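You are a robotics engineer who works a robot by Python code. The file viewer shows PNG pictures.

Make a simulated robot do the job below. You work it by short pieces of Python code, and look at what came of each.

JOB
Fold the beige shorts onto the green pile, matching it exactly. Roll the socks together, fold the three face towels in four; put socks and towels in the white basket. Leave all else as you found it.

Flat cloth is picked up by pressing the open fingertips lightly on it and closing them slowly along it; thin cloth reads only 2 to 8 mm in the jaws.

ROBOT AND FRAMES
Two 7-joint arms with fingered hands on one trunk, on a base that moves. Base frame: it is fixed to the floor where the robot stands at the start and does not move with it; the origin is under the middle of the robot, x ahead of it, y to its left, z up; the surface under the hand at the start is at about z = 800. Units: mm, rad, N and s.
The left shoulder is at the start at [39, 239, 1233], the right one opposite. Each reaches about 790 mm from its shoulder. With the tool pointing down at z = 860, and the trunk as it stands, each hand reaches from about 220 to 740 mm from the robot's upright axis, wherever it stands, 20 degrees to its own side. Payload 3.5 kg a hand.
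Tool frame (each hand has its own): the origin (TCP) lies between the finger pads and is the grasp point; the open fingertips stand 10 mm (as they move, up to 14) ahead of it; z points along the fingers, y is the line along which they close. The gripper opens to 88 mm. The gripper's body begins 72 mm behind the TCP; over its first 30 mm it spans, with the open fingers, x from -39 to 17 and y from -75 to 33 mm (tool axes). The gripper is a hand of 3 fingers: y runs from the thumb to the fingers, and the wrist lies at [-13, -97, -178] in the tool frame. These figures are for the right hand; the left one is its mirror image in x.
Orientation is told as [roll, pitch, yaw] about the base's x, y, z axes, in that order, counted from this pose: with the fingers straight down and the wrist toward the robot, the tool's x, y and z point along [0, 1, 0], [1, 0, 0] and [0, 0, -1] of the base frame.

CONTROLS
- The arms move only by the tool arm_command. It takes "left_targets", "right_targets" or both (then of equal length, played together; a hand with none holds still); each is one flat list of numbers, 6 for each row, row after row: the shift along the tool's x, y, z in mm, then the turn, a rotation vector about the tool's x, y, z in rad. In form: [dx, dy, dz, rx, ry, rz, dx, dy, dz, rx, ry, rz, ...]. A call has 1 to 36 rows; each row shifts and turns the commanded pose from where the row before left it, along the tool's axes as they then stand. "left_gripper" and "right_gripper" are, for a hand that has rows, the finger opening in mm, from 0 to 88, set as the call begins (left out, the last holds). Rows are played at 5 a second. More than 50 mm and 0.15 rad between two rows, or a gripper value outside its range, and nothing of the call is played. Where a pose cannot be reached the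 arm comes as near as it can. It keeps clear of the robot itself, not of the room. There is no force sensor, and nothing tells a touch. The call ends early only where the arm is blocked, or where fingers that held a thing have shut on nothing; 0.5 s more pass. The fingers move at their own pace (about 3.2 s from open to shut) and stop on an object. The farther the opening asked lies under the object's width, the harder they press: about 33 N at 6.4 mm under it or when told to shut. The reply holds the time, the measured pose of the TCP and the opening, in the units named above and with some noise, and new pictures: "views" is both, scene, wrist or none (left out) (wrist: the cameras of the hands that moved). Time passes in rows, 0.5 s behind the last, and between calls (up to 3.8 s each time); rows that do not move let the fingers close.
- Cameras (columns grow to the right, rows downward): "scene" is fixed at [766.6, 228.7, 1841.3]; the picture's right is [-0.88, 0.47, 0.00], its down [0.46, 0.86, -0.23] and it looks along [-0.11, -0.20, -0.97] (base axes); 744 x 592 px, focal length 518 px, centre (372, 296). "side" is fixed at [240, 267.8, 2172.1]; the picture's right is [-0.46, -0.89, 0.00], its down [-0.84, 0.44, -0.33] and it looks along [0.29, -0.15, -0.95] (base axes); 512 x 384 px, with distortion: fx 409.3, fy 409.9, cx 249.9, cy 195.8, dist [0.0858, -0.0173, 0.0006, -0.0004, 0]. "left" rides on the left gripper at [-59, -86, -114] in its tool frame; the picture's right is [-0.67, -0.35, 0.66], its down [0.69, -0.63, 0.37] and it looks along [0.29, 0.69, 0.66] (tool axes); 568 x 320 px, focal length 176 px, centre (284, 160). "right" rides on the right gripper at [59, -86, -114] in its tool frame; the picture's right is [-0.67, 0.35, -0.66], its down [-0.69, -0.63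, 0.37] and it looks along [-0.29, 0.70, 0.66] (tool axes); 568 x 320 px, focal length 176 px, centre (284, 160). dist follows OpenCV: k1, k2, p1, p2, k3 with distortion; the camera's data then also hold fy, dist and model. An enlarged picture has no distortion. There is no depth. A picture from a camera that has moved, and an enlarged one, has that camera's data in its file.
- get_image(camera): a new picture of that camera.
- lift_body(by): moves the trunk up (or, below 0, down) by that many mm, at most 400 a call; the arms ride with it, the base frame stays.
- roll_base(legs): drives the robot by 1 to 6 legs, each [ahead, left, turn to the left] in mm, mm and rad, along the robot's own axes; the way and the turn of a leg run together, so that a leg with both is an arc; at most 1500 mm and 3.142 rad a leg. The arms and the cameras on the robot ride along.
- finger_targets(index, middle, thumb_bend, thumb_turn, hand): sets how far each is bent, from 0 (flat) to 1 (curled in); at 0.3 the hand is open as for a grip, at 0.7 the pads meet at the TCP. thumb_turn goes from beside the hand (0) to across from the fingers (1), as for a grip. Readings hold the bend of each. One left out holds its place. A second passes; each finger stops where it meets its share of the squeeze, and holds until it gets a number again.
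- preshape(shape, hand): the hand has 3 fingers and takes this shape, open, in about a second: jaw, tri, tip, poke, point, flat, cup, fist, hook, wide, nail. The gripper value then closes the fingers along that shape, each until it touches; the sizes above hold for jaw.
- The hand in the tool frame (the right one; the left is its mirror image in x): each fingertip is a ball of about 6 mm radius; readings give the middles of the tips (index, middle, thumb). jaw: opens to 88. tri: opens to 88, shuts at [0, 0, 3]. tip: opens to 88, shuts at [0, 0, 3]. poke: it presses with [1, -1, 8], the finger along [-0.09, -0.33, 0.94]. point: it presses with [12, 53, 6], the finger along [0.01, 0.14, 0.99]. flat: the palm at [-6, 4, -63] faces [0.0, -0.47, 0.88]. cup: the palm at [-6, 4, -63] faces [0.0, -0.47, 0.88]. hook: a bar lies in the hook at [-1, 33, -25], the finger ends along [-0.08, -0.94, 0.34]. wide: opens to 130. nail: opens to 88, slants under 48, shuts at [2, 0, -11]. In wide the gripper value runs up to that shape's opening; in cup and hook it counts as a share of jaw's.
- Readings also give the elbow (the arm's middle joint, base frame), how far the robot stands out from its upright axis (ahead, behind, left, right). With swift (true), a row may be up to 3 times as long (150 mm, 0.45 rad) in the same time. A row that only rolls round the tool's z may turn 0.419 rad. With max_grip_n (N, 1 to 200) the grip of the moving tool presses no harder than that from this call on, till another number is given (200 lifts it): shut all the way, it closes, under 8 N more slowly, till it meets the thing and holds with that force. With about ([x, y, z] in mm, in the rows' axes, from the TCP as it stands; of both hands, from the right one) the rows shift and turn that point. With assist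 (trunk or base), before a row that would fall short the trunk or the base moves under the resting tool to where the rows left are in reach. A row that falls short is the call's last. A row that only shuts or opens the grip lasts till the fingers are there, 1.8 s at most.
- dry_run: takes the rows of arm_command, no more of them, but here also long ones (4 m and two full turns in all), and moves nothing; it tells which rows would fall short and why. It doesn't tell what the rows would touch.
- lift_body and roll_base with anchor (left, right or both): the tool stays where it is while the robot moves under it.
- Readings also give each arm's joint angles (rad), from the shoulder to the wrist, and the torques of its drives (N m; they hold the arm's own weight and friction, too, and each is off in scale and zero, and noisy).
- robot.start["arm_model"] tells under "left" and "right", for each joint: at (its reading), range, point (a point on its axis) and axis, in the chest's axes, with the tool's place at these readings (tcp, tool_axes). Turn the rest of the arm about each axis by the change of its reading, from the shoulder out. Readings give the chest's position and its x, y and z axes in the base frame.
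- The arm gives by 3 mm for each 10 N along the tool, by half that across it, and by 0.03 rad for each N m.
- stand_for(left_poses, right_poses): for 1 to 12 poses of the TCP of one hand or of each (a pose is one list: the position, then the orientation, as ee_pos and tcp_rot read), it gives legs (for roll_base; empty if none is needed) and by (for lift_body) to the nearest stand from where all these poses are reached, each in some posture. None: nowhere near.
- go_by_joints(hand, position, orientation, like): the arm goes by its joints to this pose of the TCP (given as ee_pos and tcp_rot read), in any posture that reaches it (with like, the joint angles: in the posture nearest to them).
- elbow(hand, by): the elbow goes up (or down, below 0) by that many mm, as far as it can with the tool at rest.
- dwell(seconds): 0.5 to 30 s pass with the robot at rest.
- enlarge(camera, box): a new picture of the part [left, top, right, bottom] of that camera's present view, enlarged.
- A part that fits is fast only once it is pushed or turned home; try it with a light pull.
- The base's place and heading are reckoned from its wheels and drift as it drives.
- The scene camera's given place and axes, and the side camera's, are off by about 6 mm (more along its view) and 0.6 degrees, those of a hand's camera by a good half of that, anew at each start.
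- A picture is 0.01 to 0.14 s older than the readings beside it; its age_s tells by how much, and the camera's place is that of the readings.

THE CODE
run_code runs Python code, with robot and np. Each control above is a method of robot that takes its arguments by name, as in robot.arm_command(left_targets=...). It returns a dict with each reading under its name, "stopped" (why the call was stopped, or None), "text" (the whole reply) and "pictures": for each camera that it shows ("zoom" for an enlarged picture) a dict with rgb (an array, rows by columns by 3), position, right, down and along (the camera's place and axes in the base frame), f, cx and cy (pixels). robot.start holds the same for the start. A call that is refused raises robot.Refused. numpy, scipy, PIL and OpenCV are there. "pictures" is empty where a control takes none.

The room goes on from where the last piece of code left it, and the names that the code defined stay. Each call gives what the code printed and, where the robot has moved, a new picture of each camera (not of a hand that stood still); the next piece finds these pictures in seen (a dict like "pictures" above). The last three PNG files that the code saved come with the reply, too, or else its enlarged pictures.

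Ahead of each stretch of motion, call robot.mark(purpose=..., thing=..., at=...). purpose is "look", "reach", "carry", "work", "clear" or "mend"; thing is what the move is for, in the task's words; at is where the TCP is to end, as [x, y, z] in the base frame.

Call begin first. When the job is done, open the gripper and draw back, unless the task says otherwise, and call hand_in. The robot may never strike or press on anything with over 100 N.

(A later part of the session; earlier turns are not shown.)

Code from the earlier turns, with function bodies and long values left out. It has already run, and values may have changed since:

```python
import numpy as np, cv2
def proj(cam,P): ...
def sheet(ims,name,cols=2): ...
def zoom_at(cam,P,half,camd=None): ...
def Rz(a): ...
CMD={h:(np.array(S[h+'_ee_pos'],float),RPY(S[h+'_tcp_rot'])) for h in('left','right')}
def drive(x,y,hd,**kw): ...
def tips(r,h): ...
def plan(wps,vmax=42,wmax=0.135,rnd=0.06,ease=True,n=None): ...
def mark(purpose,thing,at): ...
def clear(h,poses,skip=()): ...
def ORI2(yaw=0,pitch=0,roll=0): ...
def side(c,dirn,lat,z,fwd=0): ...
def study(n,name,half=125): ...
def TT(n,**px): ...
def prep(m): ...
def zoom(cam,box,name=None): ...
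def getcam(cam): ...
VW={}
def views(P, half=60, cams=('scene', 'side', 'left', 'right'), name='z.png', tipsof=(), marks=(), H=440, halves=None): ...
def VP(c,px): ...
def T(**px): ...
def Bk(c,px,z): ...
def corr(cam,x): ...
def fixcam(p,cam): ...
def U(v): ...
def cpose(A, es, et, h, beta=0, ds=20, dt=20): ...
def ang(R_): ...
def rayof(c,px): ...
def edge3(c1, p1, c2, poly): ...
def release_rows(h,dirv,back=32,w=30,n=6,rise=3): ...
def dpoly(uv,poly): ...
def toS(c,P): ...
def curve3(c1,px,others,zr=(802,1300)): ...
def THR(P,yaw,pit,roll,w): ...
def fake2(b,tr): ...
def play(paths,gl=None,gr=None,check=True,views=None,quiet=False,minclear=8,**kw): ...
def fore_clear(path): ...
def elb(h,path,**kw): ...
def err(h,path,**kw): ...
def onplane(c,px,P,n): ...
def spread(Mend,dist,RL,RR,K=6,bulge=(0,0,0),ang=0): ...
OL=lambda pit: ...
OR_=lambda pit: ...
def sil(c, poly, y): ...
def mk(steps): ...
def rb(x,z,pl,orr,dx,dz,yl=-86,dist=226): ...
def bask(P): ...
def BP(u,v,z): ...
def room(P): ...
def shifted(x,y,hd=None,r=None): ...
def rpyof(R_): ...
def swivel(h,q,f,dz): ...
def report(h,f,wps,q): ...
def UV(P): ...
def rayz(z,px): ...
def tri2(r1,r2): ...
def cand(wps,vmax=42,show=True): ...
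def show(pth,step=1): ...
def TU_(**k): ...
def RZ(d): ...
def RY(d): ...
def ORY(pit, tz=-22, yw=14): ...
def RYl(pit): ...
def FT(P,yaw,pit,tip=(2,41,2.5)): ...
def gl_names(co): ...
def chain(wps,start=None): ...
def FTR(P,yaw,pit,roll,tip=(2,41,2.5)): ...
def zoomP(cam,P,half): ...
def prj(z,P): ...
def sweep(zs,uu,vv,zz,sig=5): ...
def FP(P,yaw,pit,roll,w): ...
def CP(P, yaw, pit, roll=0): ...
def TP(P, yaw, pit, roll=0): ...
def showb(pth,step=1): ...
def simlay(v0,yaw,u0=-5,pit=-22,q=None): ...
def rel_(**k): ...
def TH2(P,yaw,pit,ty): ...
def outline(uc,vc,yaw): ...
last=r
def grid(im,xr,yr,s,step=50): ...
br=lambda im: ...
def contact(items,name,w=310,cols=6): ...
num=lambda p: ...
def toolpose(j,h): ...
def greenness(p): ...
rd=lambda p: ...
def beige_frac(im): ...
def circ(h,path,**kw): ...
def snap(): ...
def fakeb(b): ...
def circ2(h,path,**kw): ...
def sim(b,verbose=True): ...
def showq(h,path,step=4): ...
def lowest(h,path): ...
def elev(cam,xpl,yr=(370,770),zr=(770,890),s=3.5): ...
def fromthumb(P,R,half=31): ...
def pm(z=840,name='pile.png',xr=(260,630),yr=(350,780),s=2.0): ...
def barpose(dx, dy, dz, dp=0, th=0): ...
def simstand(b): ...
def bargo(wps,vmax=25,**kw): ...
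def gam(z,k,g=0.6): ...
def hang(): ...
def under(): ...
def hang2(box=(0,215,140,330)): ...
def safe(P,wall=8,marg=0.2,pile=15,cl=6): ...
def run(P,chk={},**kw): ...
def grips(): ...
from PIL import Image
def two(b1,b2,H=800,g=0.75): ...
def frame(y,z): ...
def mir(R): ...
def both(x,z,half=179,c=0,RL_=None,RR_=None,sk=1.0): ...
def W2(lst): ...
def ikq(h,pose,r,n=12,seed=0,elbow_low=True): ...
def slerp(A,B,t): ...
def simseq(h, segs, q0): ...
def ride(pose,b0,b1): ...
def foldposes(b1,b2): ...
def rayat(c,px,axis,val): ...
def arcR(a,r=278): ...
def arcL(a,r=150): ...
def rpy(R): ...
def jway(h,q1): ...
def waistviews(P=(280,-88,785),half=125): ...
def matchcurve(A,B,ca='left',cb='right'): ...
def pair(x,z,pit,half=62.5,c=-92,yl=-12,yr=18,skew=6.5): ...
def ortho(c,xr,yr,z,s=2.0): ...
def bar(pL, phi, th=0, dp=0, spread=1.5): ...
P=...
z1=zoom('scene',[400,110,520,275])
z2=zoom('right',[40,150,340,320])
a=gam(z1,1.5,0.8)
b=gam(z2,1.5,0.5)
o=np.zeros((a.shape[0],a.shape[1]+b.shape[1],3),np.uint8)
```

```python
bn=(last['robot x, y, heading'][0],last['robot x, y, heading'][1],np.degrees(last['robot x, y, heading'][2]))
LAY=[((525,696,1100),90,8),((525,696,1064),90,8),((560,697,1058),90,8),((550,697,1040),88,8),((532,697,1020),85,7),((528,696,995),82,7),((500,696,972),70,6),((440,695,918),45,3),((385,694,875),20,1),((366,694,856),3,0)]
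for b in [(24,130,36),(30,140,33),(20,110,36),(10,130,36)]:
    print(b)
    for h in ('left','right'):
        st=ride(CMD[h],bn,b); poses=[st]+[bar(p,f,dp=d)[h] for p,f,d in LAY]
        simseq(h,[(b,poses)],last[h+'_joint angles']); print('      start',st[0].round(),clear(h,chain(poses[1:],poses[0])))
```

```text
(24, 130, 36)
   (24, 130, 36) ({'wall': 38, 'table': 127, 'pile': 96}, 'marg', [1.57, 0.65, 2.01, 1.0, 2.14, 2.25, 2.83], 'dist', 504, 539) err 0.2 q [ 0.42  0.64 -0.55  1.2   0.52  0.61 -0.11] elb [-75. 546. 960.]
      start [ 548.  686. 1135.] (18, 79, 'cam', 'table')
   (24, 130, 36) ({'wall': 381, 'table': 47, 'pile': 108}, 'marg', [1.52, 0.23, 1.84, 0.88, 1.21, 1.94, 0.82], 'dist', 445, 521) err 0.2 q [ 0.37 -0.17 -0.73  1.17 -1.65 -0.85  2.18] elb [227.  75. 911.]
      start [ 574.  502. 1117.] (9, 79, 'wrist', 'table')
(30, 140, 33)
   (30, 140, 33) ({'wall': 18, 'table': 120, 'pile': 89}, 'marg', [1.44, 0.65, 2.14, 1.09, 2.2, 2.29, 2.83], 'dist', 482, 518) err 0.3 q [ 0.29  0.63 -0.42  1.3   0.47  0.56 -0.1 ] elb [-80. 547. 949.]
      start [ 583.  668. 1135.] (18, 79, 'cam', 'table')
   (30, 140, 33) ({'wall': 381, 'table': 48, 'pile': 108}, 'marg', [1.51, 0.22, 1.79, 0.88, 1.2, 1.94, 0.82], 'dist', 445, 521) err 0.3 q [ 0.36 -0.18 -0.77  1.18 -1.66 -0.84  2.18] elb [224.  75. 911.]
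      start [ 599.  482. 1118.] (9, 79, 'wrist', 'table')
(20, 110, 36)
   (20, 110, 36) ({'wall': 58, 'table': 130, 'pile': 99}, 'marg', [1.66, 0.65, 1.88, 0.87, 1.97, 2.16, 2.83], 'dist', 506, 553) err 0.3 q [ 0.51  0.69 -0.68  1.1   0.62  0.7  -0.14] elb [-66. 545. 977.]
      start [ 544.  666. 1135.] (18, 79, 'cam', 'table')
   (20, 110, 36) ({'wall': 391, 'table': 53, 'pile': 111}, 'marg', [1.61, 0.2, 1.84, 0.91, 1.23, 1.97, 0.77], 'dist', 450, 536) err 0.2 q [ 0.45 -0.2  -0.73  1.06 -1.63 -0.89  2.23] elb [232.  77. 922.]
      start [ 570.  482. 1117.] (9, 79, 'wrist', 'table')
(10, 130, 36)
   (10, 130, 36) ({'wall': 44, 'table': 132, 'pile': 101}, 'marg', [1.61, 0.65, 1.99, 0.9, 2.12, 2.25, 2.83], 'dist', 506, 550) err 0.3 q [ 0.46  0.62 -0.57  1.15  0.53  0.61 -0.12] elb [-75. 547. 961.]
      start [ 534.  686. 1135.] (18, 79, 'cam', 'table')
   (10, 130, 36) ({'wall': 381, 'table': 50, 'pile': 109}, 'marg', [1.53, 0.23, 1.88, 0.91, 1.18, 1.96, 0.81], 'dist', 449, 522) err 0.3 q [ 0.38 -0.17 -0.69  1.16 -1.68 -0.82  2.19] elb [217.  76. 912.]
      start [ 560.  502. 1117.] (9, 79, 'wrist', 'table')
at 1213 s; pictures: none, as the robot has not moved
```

```python
mark('carry','beige shorts',[365,695,855])
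drive(10,125,36)
robot.dwell(seconds=3)
def pv(P,half=150,tipsof=()):
    a=[];VW.clear()
    for i,c in enumerate(('scene','side','right','left')):
        try:
            z=zoom_at(c,np.array(P,float),half,getcam(c))
        except Exception as e: print(c,e); a.append(np.zeros((600,925,3),np.uint8)); continue
        k=min(600/z['rgb'].shape[0],925/z['rgb'].shape[1]); im=gam(z,k,0.75 if i<2 else 0.55); pad=np.zeros((600,925,3),np.uint8); pad[:im.shape[0],:im.shape[1]]=im[:600,:925]; a.append(pad); VW[c]=(z,k,(i%2)*925,(i//2)*600)
    sheet(a,'z.png')
pv((560,590,1000),200)
for h in ('left','right'):
    for t in tips(last,h): print(h,t.round(1),[ (proj(VW[c][0],t)*VW[c][1]+VW[c][2:4]).round().tolist() for c in ('scene','side')])
```

```text
t 1216.8 stopped None base [8.4, 126.5, 0.624] chest [12.4, 128.0, 1191.8]
left [535.6, 685.2, 1136.9] err [0. 0. 0.] rpy [  4.3 -56.   18.9] w 0.0 elbow [104.0, 522.0, 1029.0] tips [[-6.5, 2.8, 3.4], [10.4, 3.3, 4.3], [-1.2, -13.2, 2.8]]
right [560.7, 499.9, 1118.5] err [0. 0. 0.] rpy [  6.2 -54.   45.9] w 0.0 elbow [377.0, 99.0, 994.0] tips [[6.3, 2.3, 2.7], [-8.9, 2.4, 3.8], [0.4, -13.8, 3.3]]
left [ 542.1  680.9 1137.1] [[703.0, 800.0], [1089.0, 379.0]]
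left [ 536.6  696.9 1137.7] [[734.0, 829.0], [1065.0, 401.0]]
left [ 531.2  682.6 1124.3] [[706.0, 779.0], [1103.0, 399.0]]
right [ 558.1  506.6 1119.2] [[448.0, 459.0], [1375.0, 218.0]]
right [ 570.4  497.8 1117.7] [[416.0, 454.0], [1382.0, 194.0]]
right [ 556.3  496.5 1105.4] [[427.0, 433.0], [1399.0, 216.0]]
at 1220 s; pictures: scene, right, left, side, z.png
```

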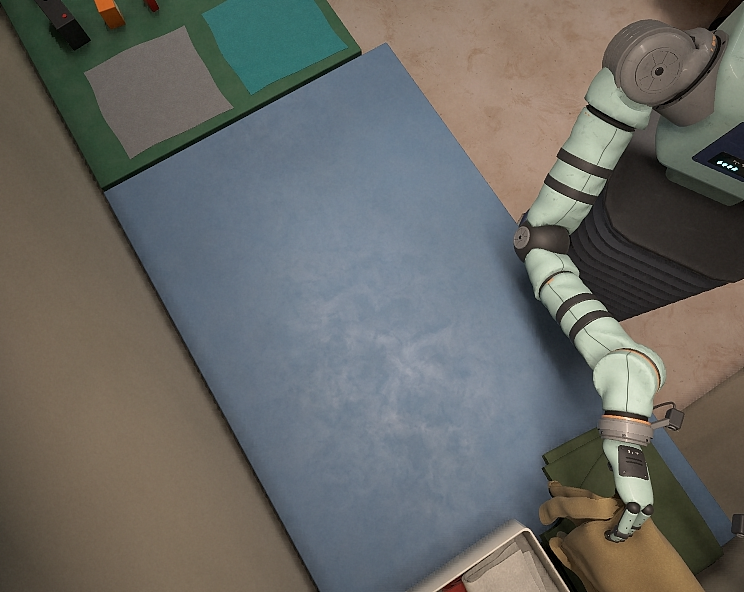

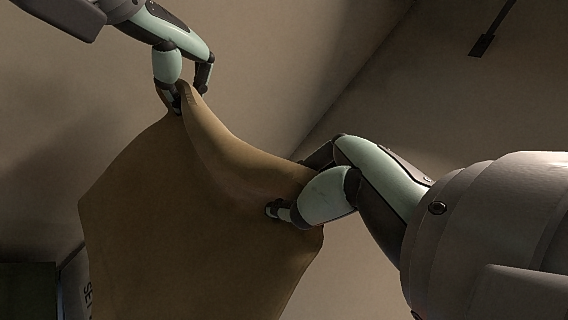

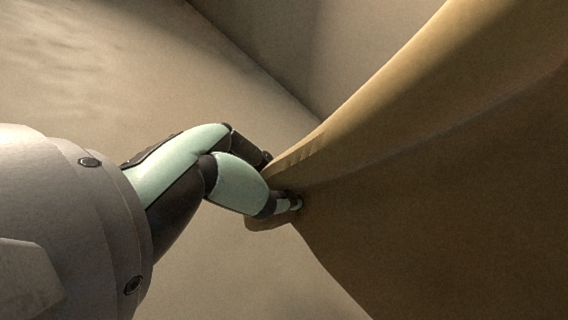

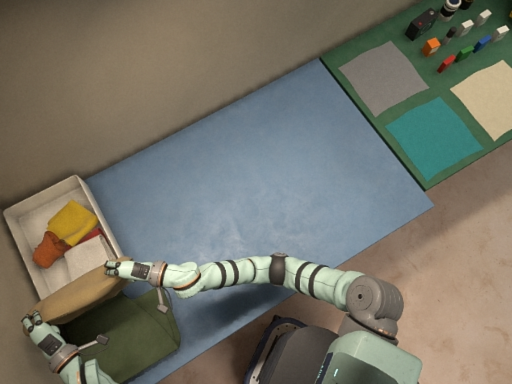

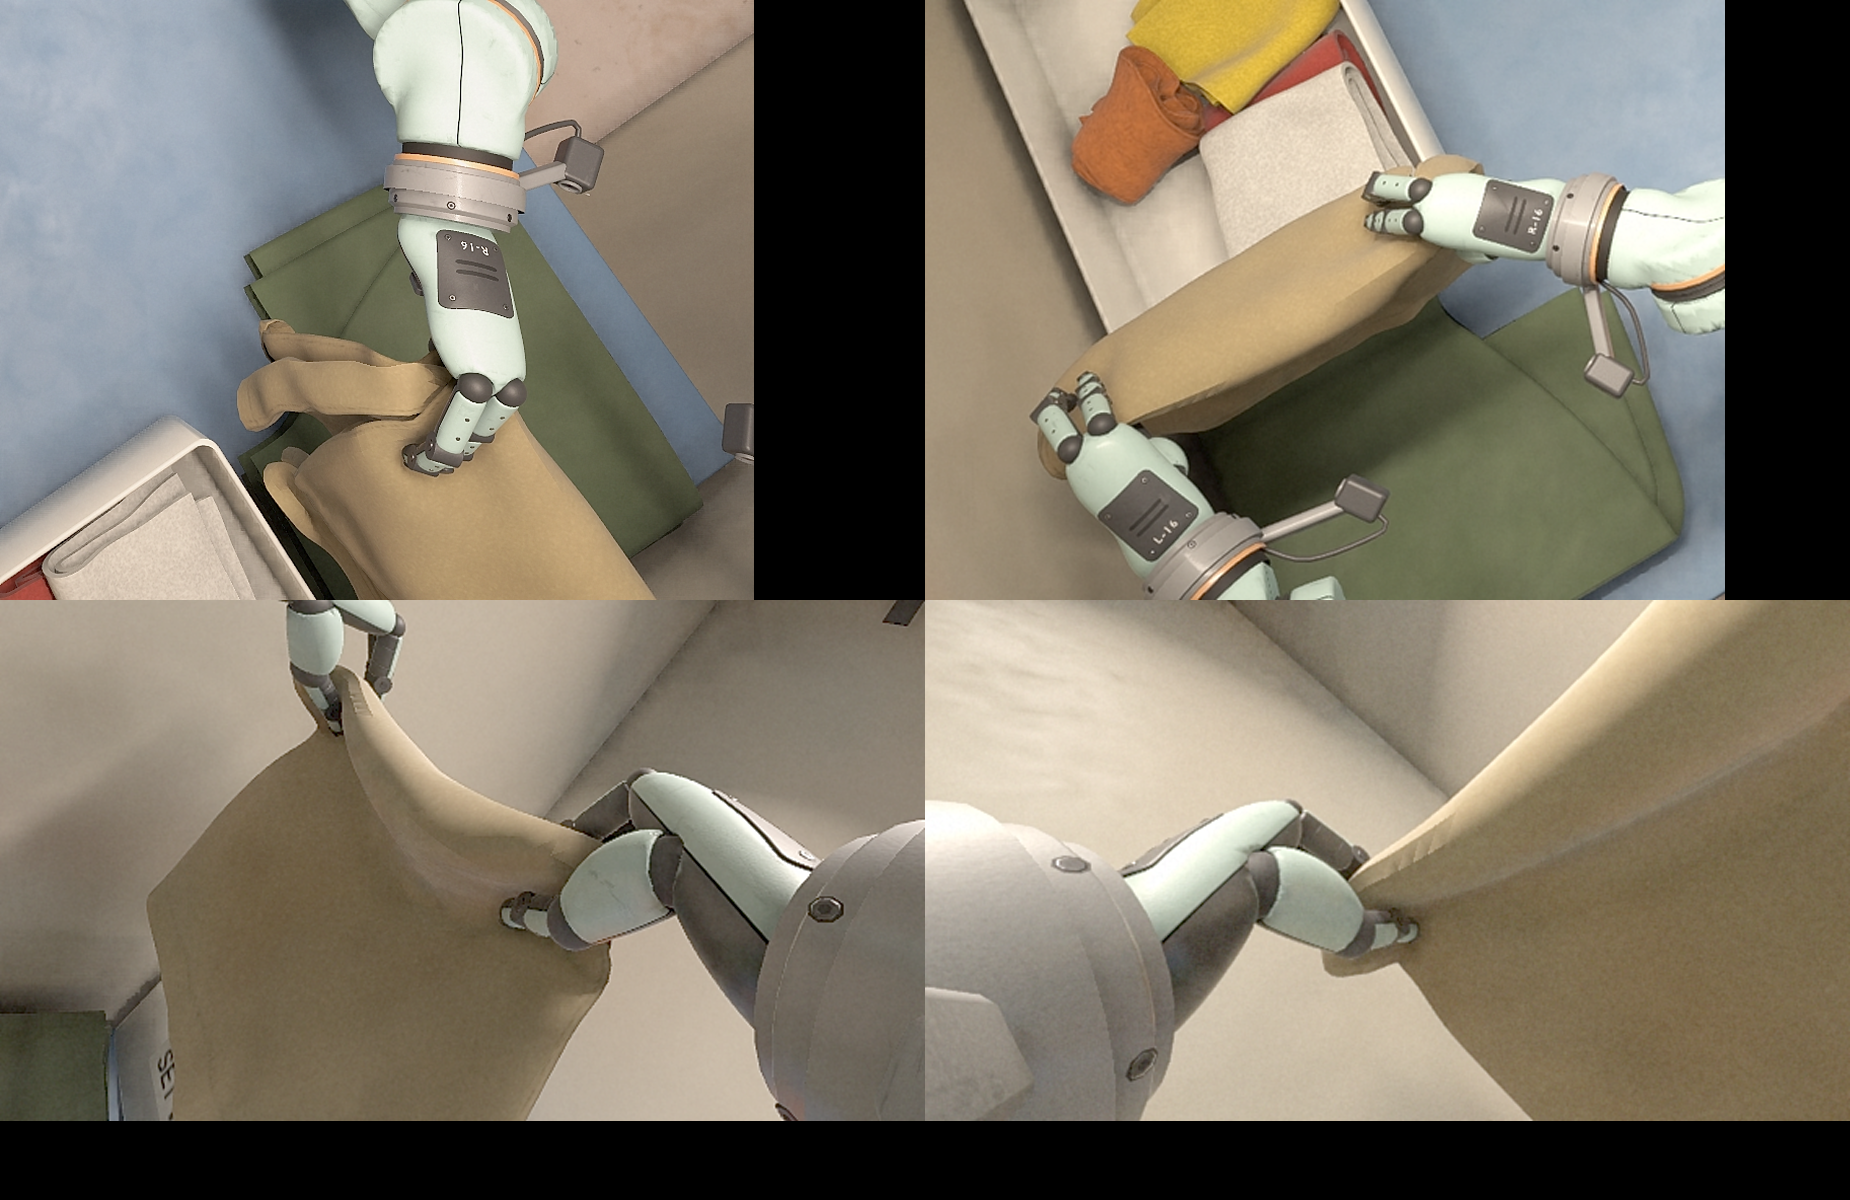

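```python
P=plan(W2([bar((516,695,1125),90,dp=8,th=1),bar((515,697,1095),90,dp=8),bar((517,697,1066),90,dp=8)]),vmax=[10,10,9],wmax=0.04)
run(P)
robot.dwell(seconds=1)
def lowviews():
    z1=zoom('scene',[500,440,660,592]); z2=zoom('side',[15,235,185,375]); z3=zoom('right',[0,130,340,320])
    a=gam(z1,700/z1['rgb'].shape[0],0.7); b=gam(z2,700/z2['rgb'].shape[0],0.7); c=gam(z3,500/z3['rgb'].shape[0],0.5)
    o=np.zeros((1200,a.shape[1]+b.shape[1],3),np.uint8); o[:700,:a.shape[1]]=a[:700]; o[:700,a.shape[1]:]=b[:700]; o[700:,:c.shape[1]]=c[:500]
    VW.clear(); VW['scene']=(z1,700/z1['rgb'].shape[0],0,0); VW['side']=(z2,700/z2['rgb'].shape[0],a.shape[1],0); VW['right']=(z3,500/z3['rgb'].shape[0],0,700)
    Image.fromarray(o).save('z.png')
lowviews()
```

```text
left 12 ({'wall': 39, 'table': 199, 'pile': 163}, 'marg', [1.99, 0.66, 2.32, 1.18, 2.15, 2.29, 2.83], 'dist', 502, 515) 0.3 (30, 7, 'ring', 'wallL')
right 12 ({'wall': 381, 'table': 95, 'pile': 163}, 'marg', [1.87, 0.39, 2.17, 0.88, 2.47, 1.9, 1.97], 'dist', 443, 457) 0.3 (206, 11, 'thumb', 'basket')
t 1222.7 stopped None base [8.3, 126.5, 0.624] chest [12.3, 130.3, 1191.9]
left [516.8, 699.6, 1064.2] err [-0.2  2.6 -1.8] rpy [  3.8 -55.9  13.3] w 0.0 elbow [56.0, 554.0, 1018.0] tips [[-6.5, 2.8, 3.4], [10.4, 3.3, 4.3], [-1.2, -13.2, 2.8]]
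right [524.4, 513.0, 1046.9] err [ 0.9  2.4 -1.6] rpy [  5.9 -53.8  40.1] w 0.0 elbow [380.0, 85.0, 988.0] tips [[6.3, 2.3, 2.7], [-8.9, 2.4, 3.8], [0.4, -13.8, 3.3]]
left tq [15.54, 4.31, 3.87, 5.0, -0.02, 0.78, -0.05] q [0.873, 0.426, -0.229, 1.234, 0.705, -0.316, -0.002]
right tq [9.09, -0.08, 3.61, 5.07, -0.48, -0.01, 0.17] q [0.848, 0.22, -0.658, 1.581, -0.295, -1.028, 1.414]
at 1224 s; pictures: scene, right, left, side, z.png
```

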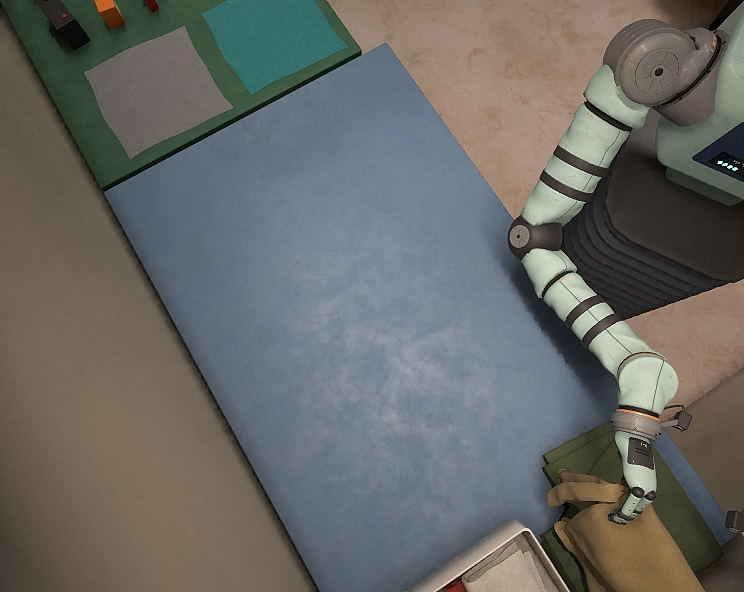

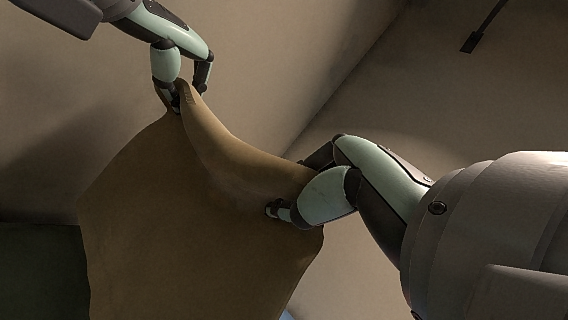

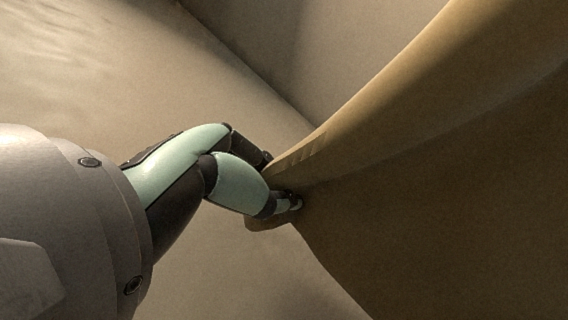

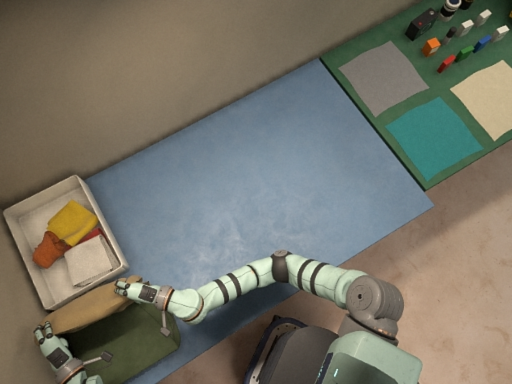

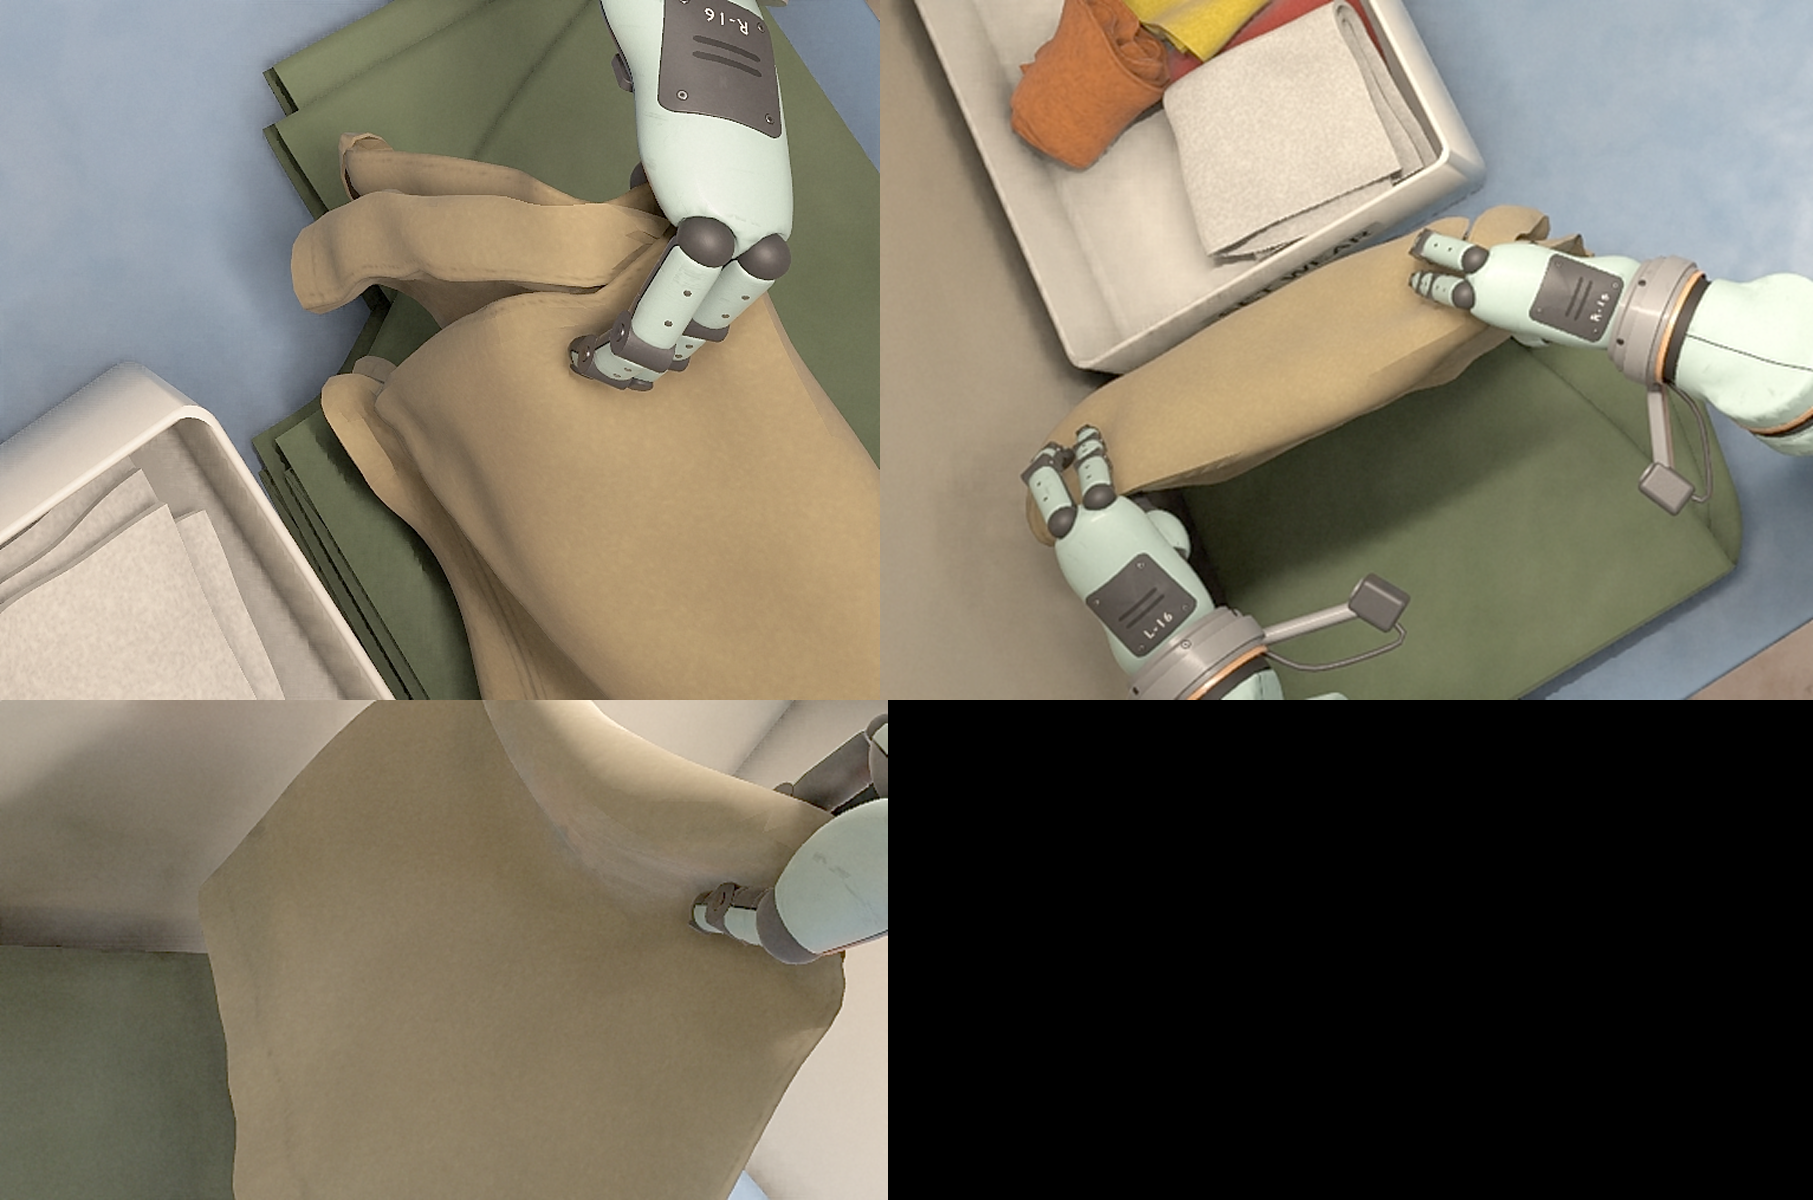

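```python
import inspect
views((540,610,900),half=230)
print(last['left_gripper'] if 'left_gripper' in last else [k for k in last.keys()])
```

```text
left not in view
['stopped', 'text', 'time_s', 'left_ee_pos', 'left_tcp_rot', 'left_grip_width', 'left_shape', 'left_bend', 'left_fingertips', 'left_joint angles', 'left_joint torques', 'left_elbow', 'right_ee_pos', 'right_tcp_rot', 'right_grip_width', 'right_shape', 'right_bend', 'right_fingertips', 'right_joint angles', 'right_joint torques', 'right_elbow', "left joints allow a turn about the tool's z of", "right joints allow a turn about the tool's z of", 'trunk travel left (down, up)', 'robot x, y, heading', 'stands out', 'chest position', 'chest axes', 'pictures']
at 1224 s; pictures: z.png
```

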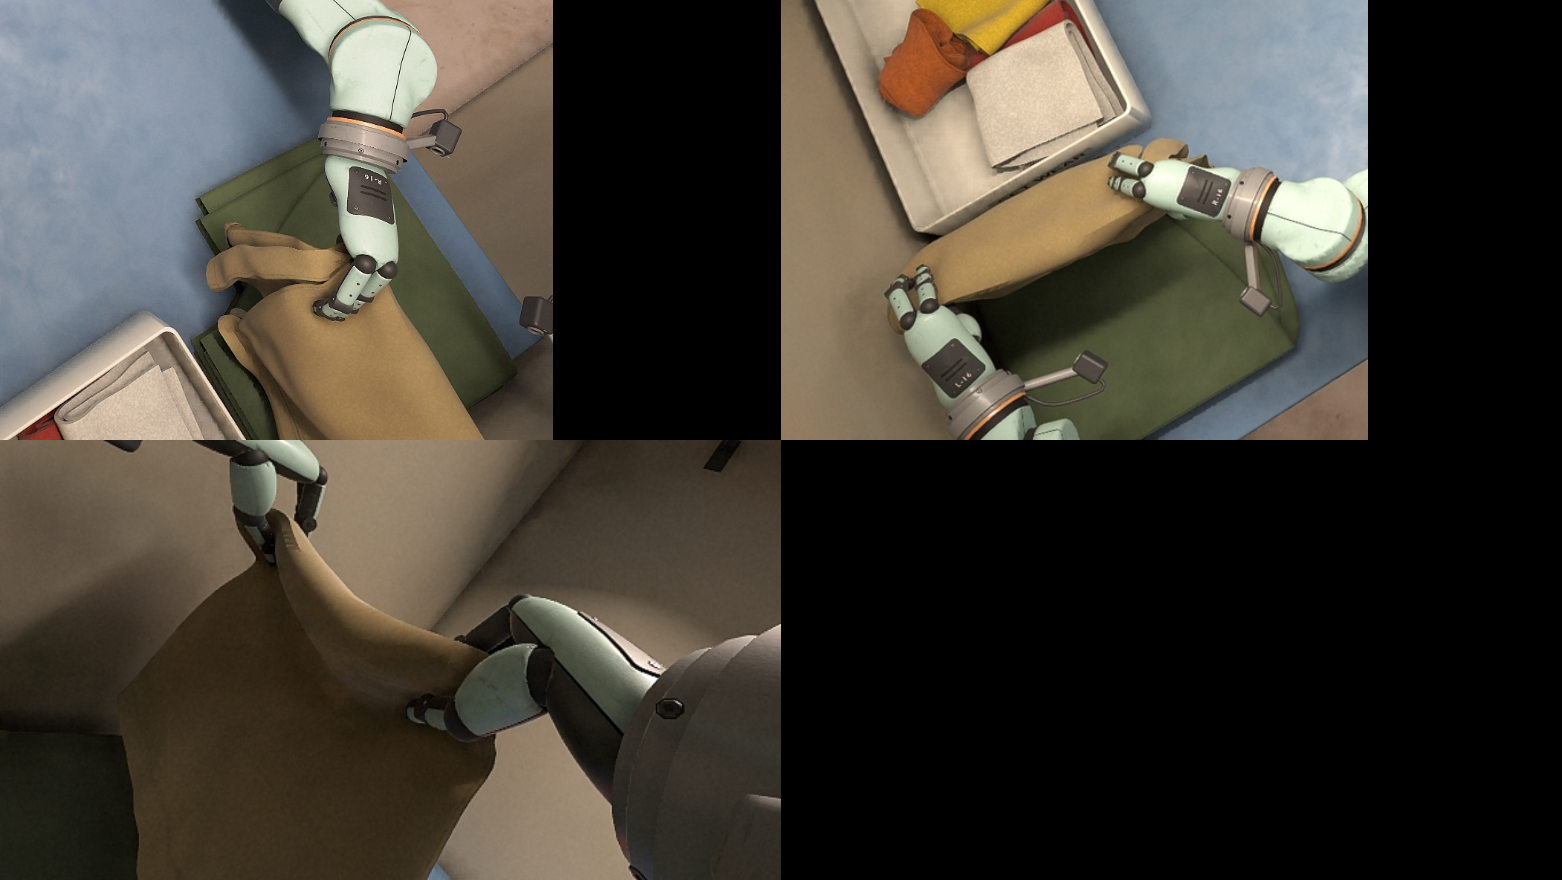

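```python
print(last['left_grip_width'],last['right_grip_width'],last['left_elbow'],last['right_elbow'])
print(last['left_joint angles'],last['right_joint angles'])
sc=getcam('scene'); sd=getcam('side')
print(proj(sc,(540,560,860)),proj(sd,(540,600,900)))
u=proj(sc,(530,560,880)); v=proj(sd,(520,600,920))
two([int(u[0]-90),int(u[1]-90),int(u[0]+90),int(u[1]+90)],[int(v[0]-70),int(v[1]-70),int(v[0]+70),int(v[1]+70)],800)
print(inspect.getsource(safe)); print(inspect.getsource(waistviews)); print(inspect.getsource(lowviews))
```

```text
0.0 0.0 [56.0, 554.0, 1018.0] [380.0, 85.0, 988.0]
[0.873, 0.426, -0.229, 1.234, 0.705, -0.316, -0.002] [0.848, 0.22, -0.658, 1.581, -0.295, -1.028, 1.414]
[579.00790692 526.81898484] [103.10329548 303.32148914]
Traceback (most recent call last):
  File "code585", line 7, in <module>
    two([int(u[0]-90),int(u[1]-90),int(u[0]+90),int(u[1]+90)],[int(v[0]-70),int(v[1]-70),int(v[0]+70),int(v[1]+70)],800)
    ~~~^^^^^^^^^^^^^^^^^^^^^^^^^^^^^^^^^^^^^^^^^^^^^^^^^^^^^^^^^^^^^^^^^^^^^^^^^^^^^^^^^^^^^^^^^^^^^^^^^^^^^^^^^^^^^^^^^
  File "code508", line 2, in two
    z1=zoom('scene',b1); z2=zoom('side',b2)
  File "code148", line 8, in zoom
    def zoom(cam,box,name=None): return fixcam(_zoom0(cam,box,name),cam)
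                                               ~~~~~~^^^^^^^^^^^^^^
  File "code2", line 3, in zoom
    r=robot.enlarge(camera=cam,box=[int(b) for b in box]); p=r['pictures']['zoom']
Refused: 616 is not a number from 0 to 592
at 1224 s; pictures: none, as the robot has not moved
```

```python
two([480,412,660,592],[int(v[0]-70),int(v[1]-70),int(v[0]+70),int(v[1]+70)],800)
```

```text
at 1224 s; pictures: none, as the robot has not moved
```

View /tmp/z.png

```text
The path /tmp/z.png does not exist. Please provide a valid path.
```

```python
lowviews()
```

```text
at 1224 s; pictures: z.png
```

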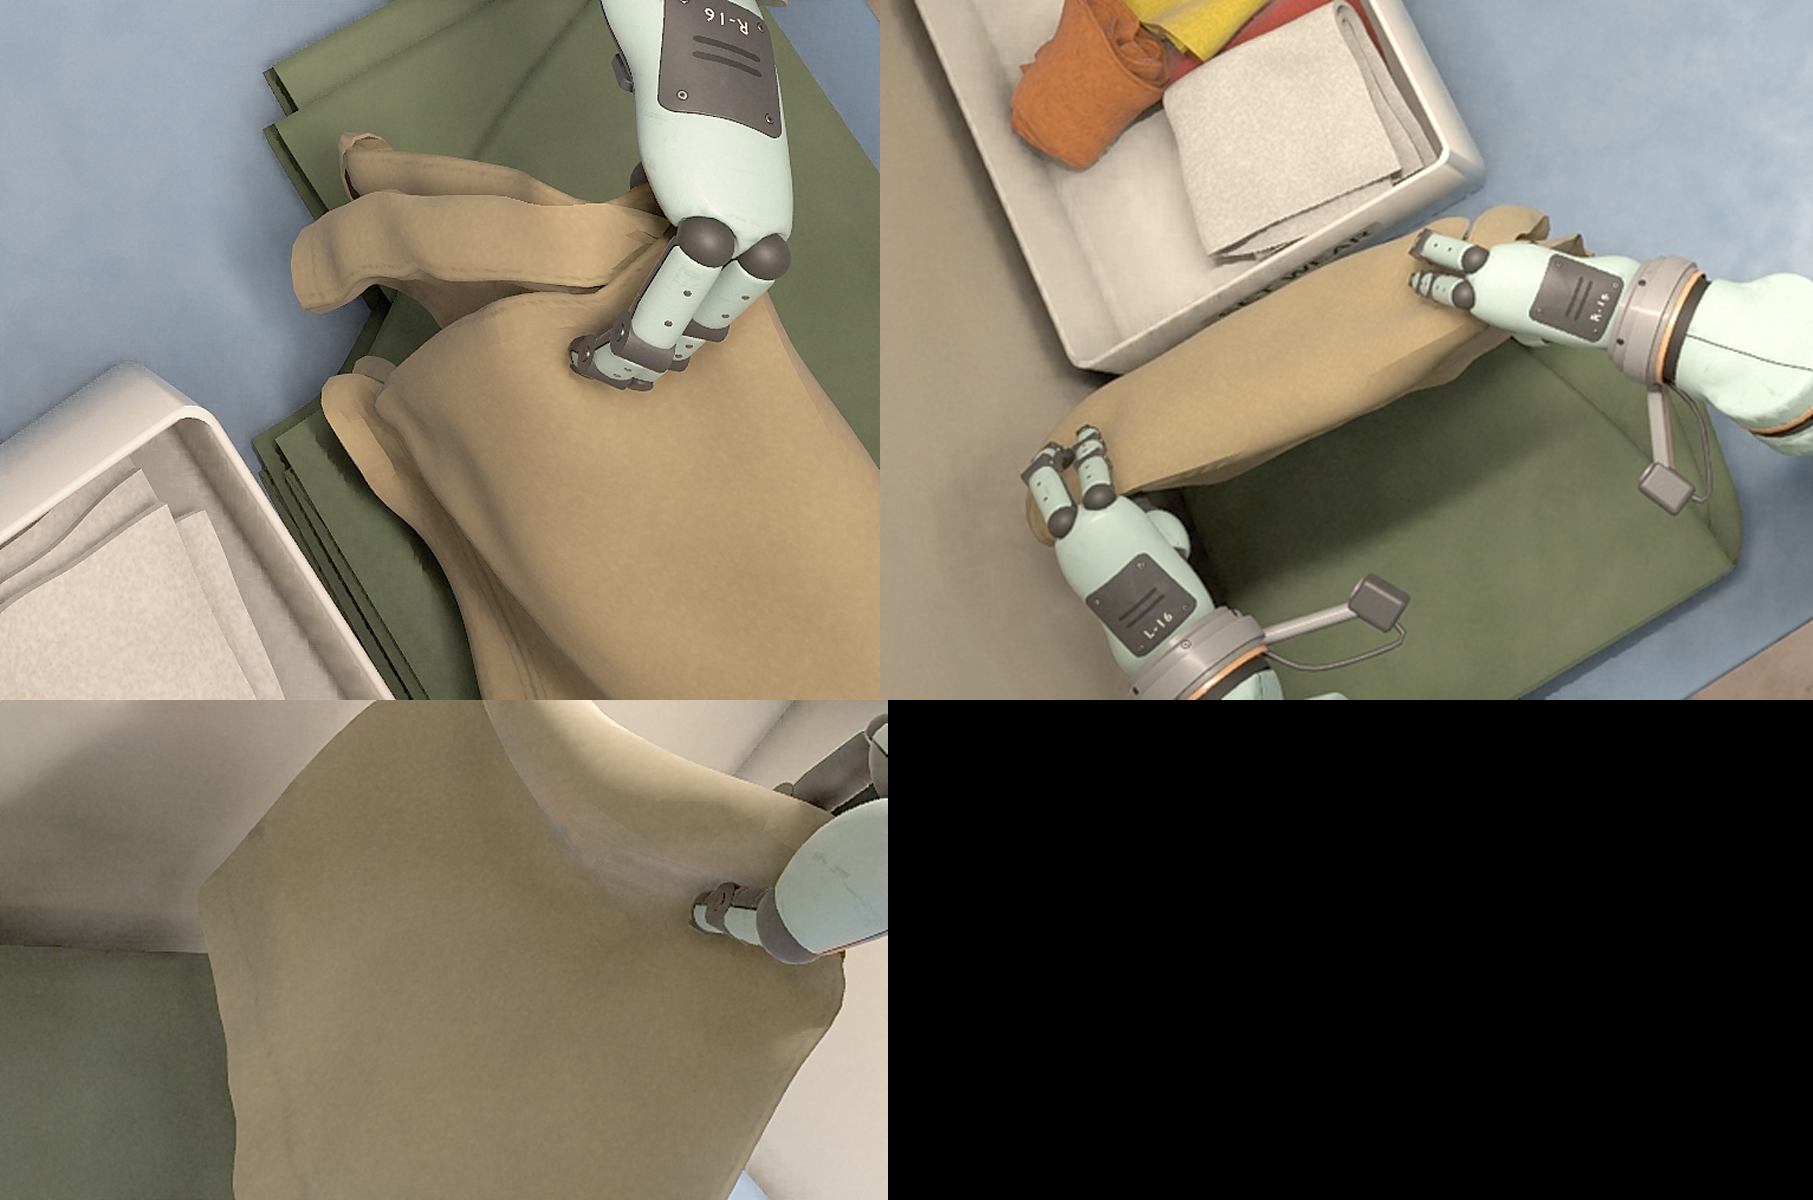

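```python
mark('carry','beige shorts',(360,698,853))
P=plan(W2([bar((556,697,1059),90,dp=8),bar((549,697,1040),88,dp=8)]),vmax=14)
r=run(P)
print(r['stopped'],last['left_ee_pos'],last['right_ee_pos'])
lowviews()
```

```text
left 6 ({'wall': 44, 'table': 195, 'pile': 152}, 'marg', [1.97, 0.8, 2.2, 0.96, 2.12, 2.56, 2.93], 'dist', 516, 544) 0.2 (30, 0, 'ring', 'wallL')
right 6 ({'wall': 379, 'table': 94, 'pile': 152}, 'marg', [2.0, 0.63, 1.91, 0.94, 2.48, 1.85, 1.52], 'dist', 455, 476) 0.3 (166, 5, 'thumb', 'basket')
t 1225.2 stopped None base [8.3, 126.5, 0.624] chest [12.3, 130.3, 1191.9]
left [549.7, 700.1, 1037.9] err [ 0.7  3.1 -2.1] rpy [  3.8 -56.   13.3] w 0.0 elbow [81.0, 552.0, 1039.0] tips [[-6.5, 2.8, 3.4], [10.4, 3.3, 4.3], [-1.2, -13.2, 2.8]]
right [556.6, 512.8, 1021.2] err [ 0.5  2.2 -1.4] rpy [  5.9 -53.8  40.1] w 0.0 elbow [385.0, 79.0, 990.1] tips [[6.3, 2.3, 2.7], [-8.9, 2.4, 3.8], [0.4, -13.8, 3.3]]
left tq [16.73, 4.44, 3.6, 4.35, 0.04, 0.76, -0.1] q [0.976, 0.41, -0.365, 0.993, 0.738, -0.115, -0.07]
right tq [9.73, 0.12, 3.59, 5.23, -0.42, 0.04, 0.22] q [0.85, 0.244, -0.649, 1.459, -0.38, -0.887, 1.463]
None [549.7, 700.1, 1037.9] [556.6, 512.8, 1021.2]
at 1225 s; pictures: scene, right, left, side, z.png
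```

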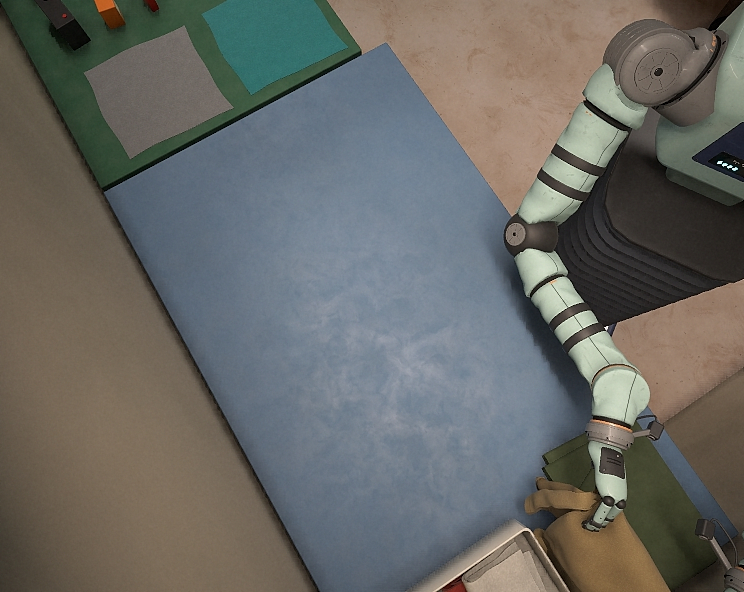

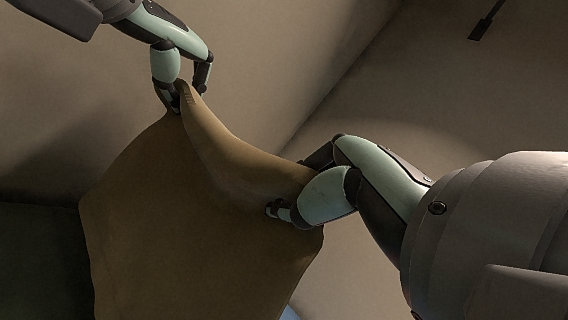

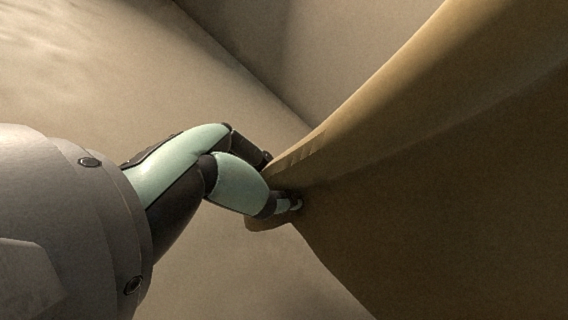

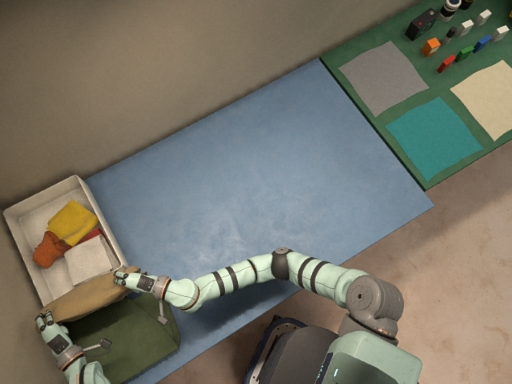

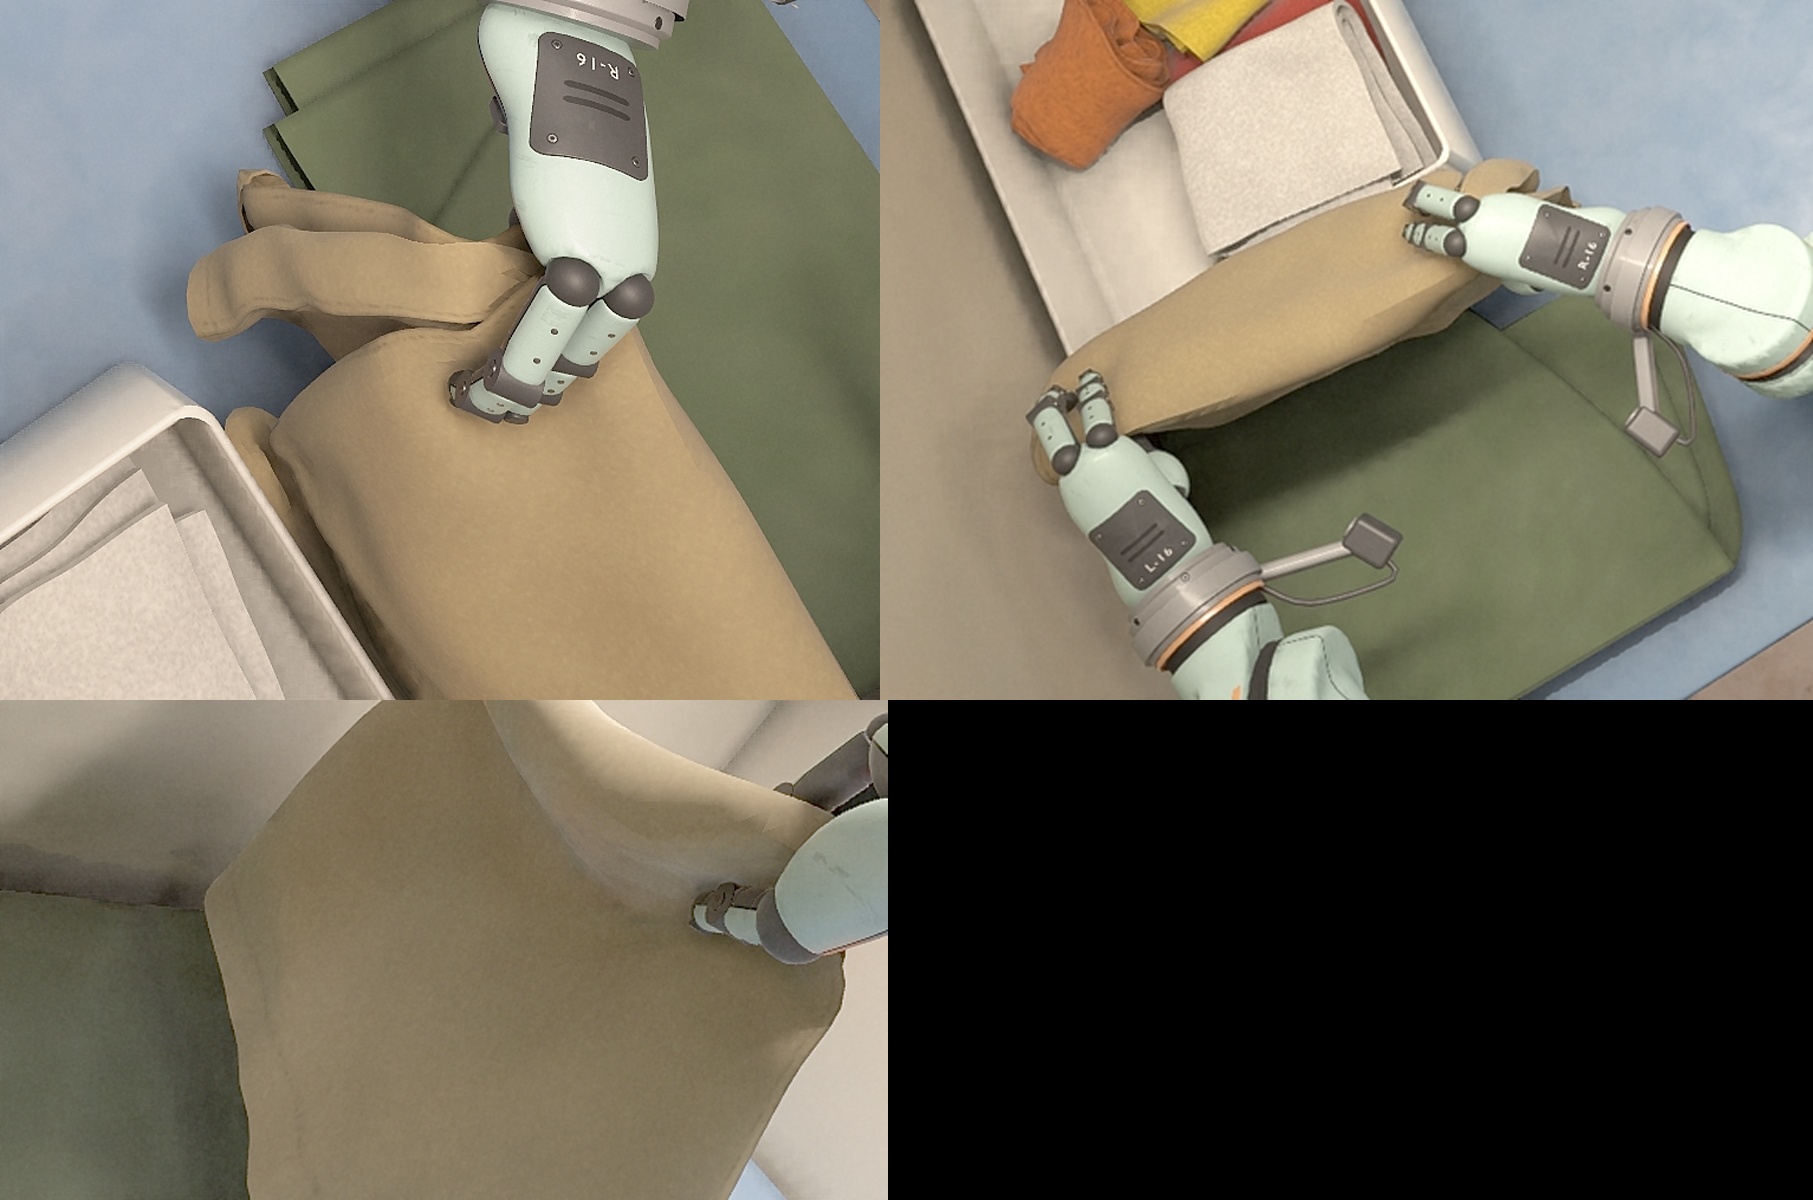

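```python
P=plan(W2([bar((534,696,1020),85,dp=8),bar((528,695,997),82,dp=8)]),vmax=14)
r=run(P)
lowviews()
```

```text
left 6 ({'wall': 59, 'table': 167, 'pile': 126}, 'marg', [2.0, 0.81, 2.16, 0.96, 2.13, 2.75, 2.91], 'dist', 538, 543) 0.2 (32, 0, 'ring', 'wallL')
right 6 ({'wall': 379, 'table': 83, 'pile': 135}, 'marg', [1.92, 0.61, 1.88, 1.05, 2.31, 1.98, 1.44], 'dist', 476, 482) 0.3 (150, 5, 'wrist', 'table')
t 1227.5 stopped None base [8.3, 126.5, 0.624] chest [12.0, 130.0, 1192.1]
left [528.9, 698.0, 995.4] err [ 0.9  3.  -1.6] rpy [  3.8 -56.   13.3] w 0.0 elbow [59.0, 551.0, 1019.0] tips [[-6.5, 2.8, 3.4], [10.4, 3.3, 4.3], [-1.2, -13.2, 2.8]]
right [536.9, 510.8, 978.8] err [-0.   2.2 -1.1] rpy [  5.9 -53.8  40.1] w 0.0 elbow [366.1, 74.0, 971.0] tips [[6.3, 2.3, 2.7], [-8.9, 2.4, 3.8], [0.4, -13.8, 3.3]]
left tq [15.75, 4.78, 4.14, 4.26, -0.03, 0.66, -0.07] q [0.885, 0.429, -0.405, 1.026, 0.724, -0.024, -0.086]
right tq [9.05, 0.08, 3.22, 4.95, -0.4, -0.05, 0.28] q [0.775, 0.206, -0.689, 1.429, -0.539, -0.86, 1.566]
at 1228 s; pictures: scene, right, left, side, z.png
```

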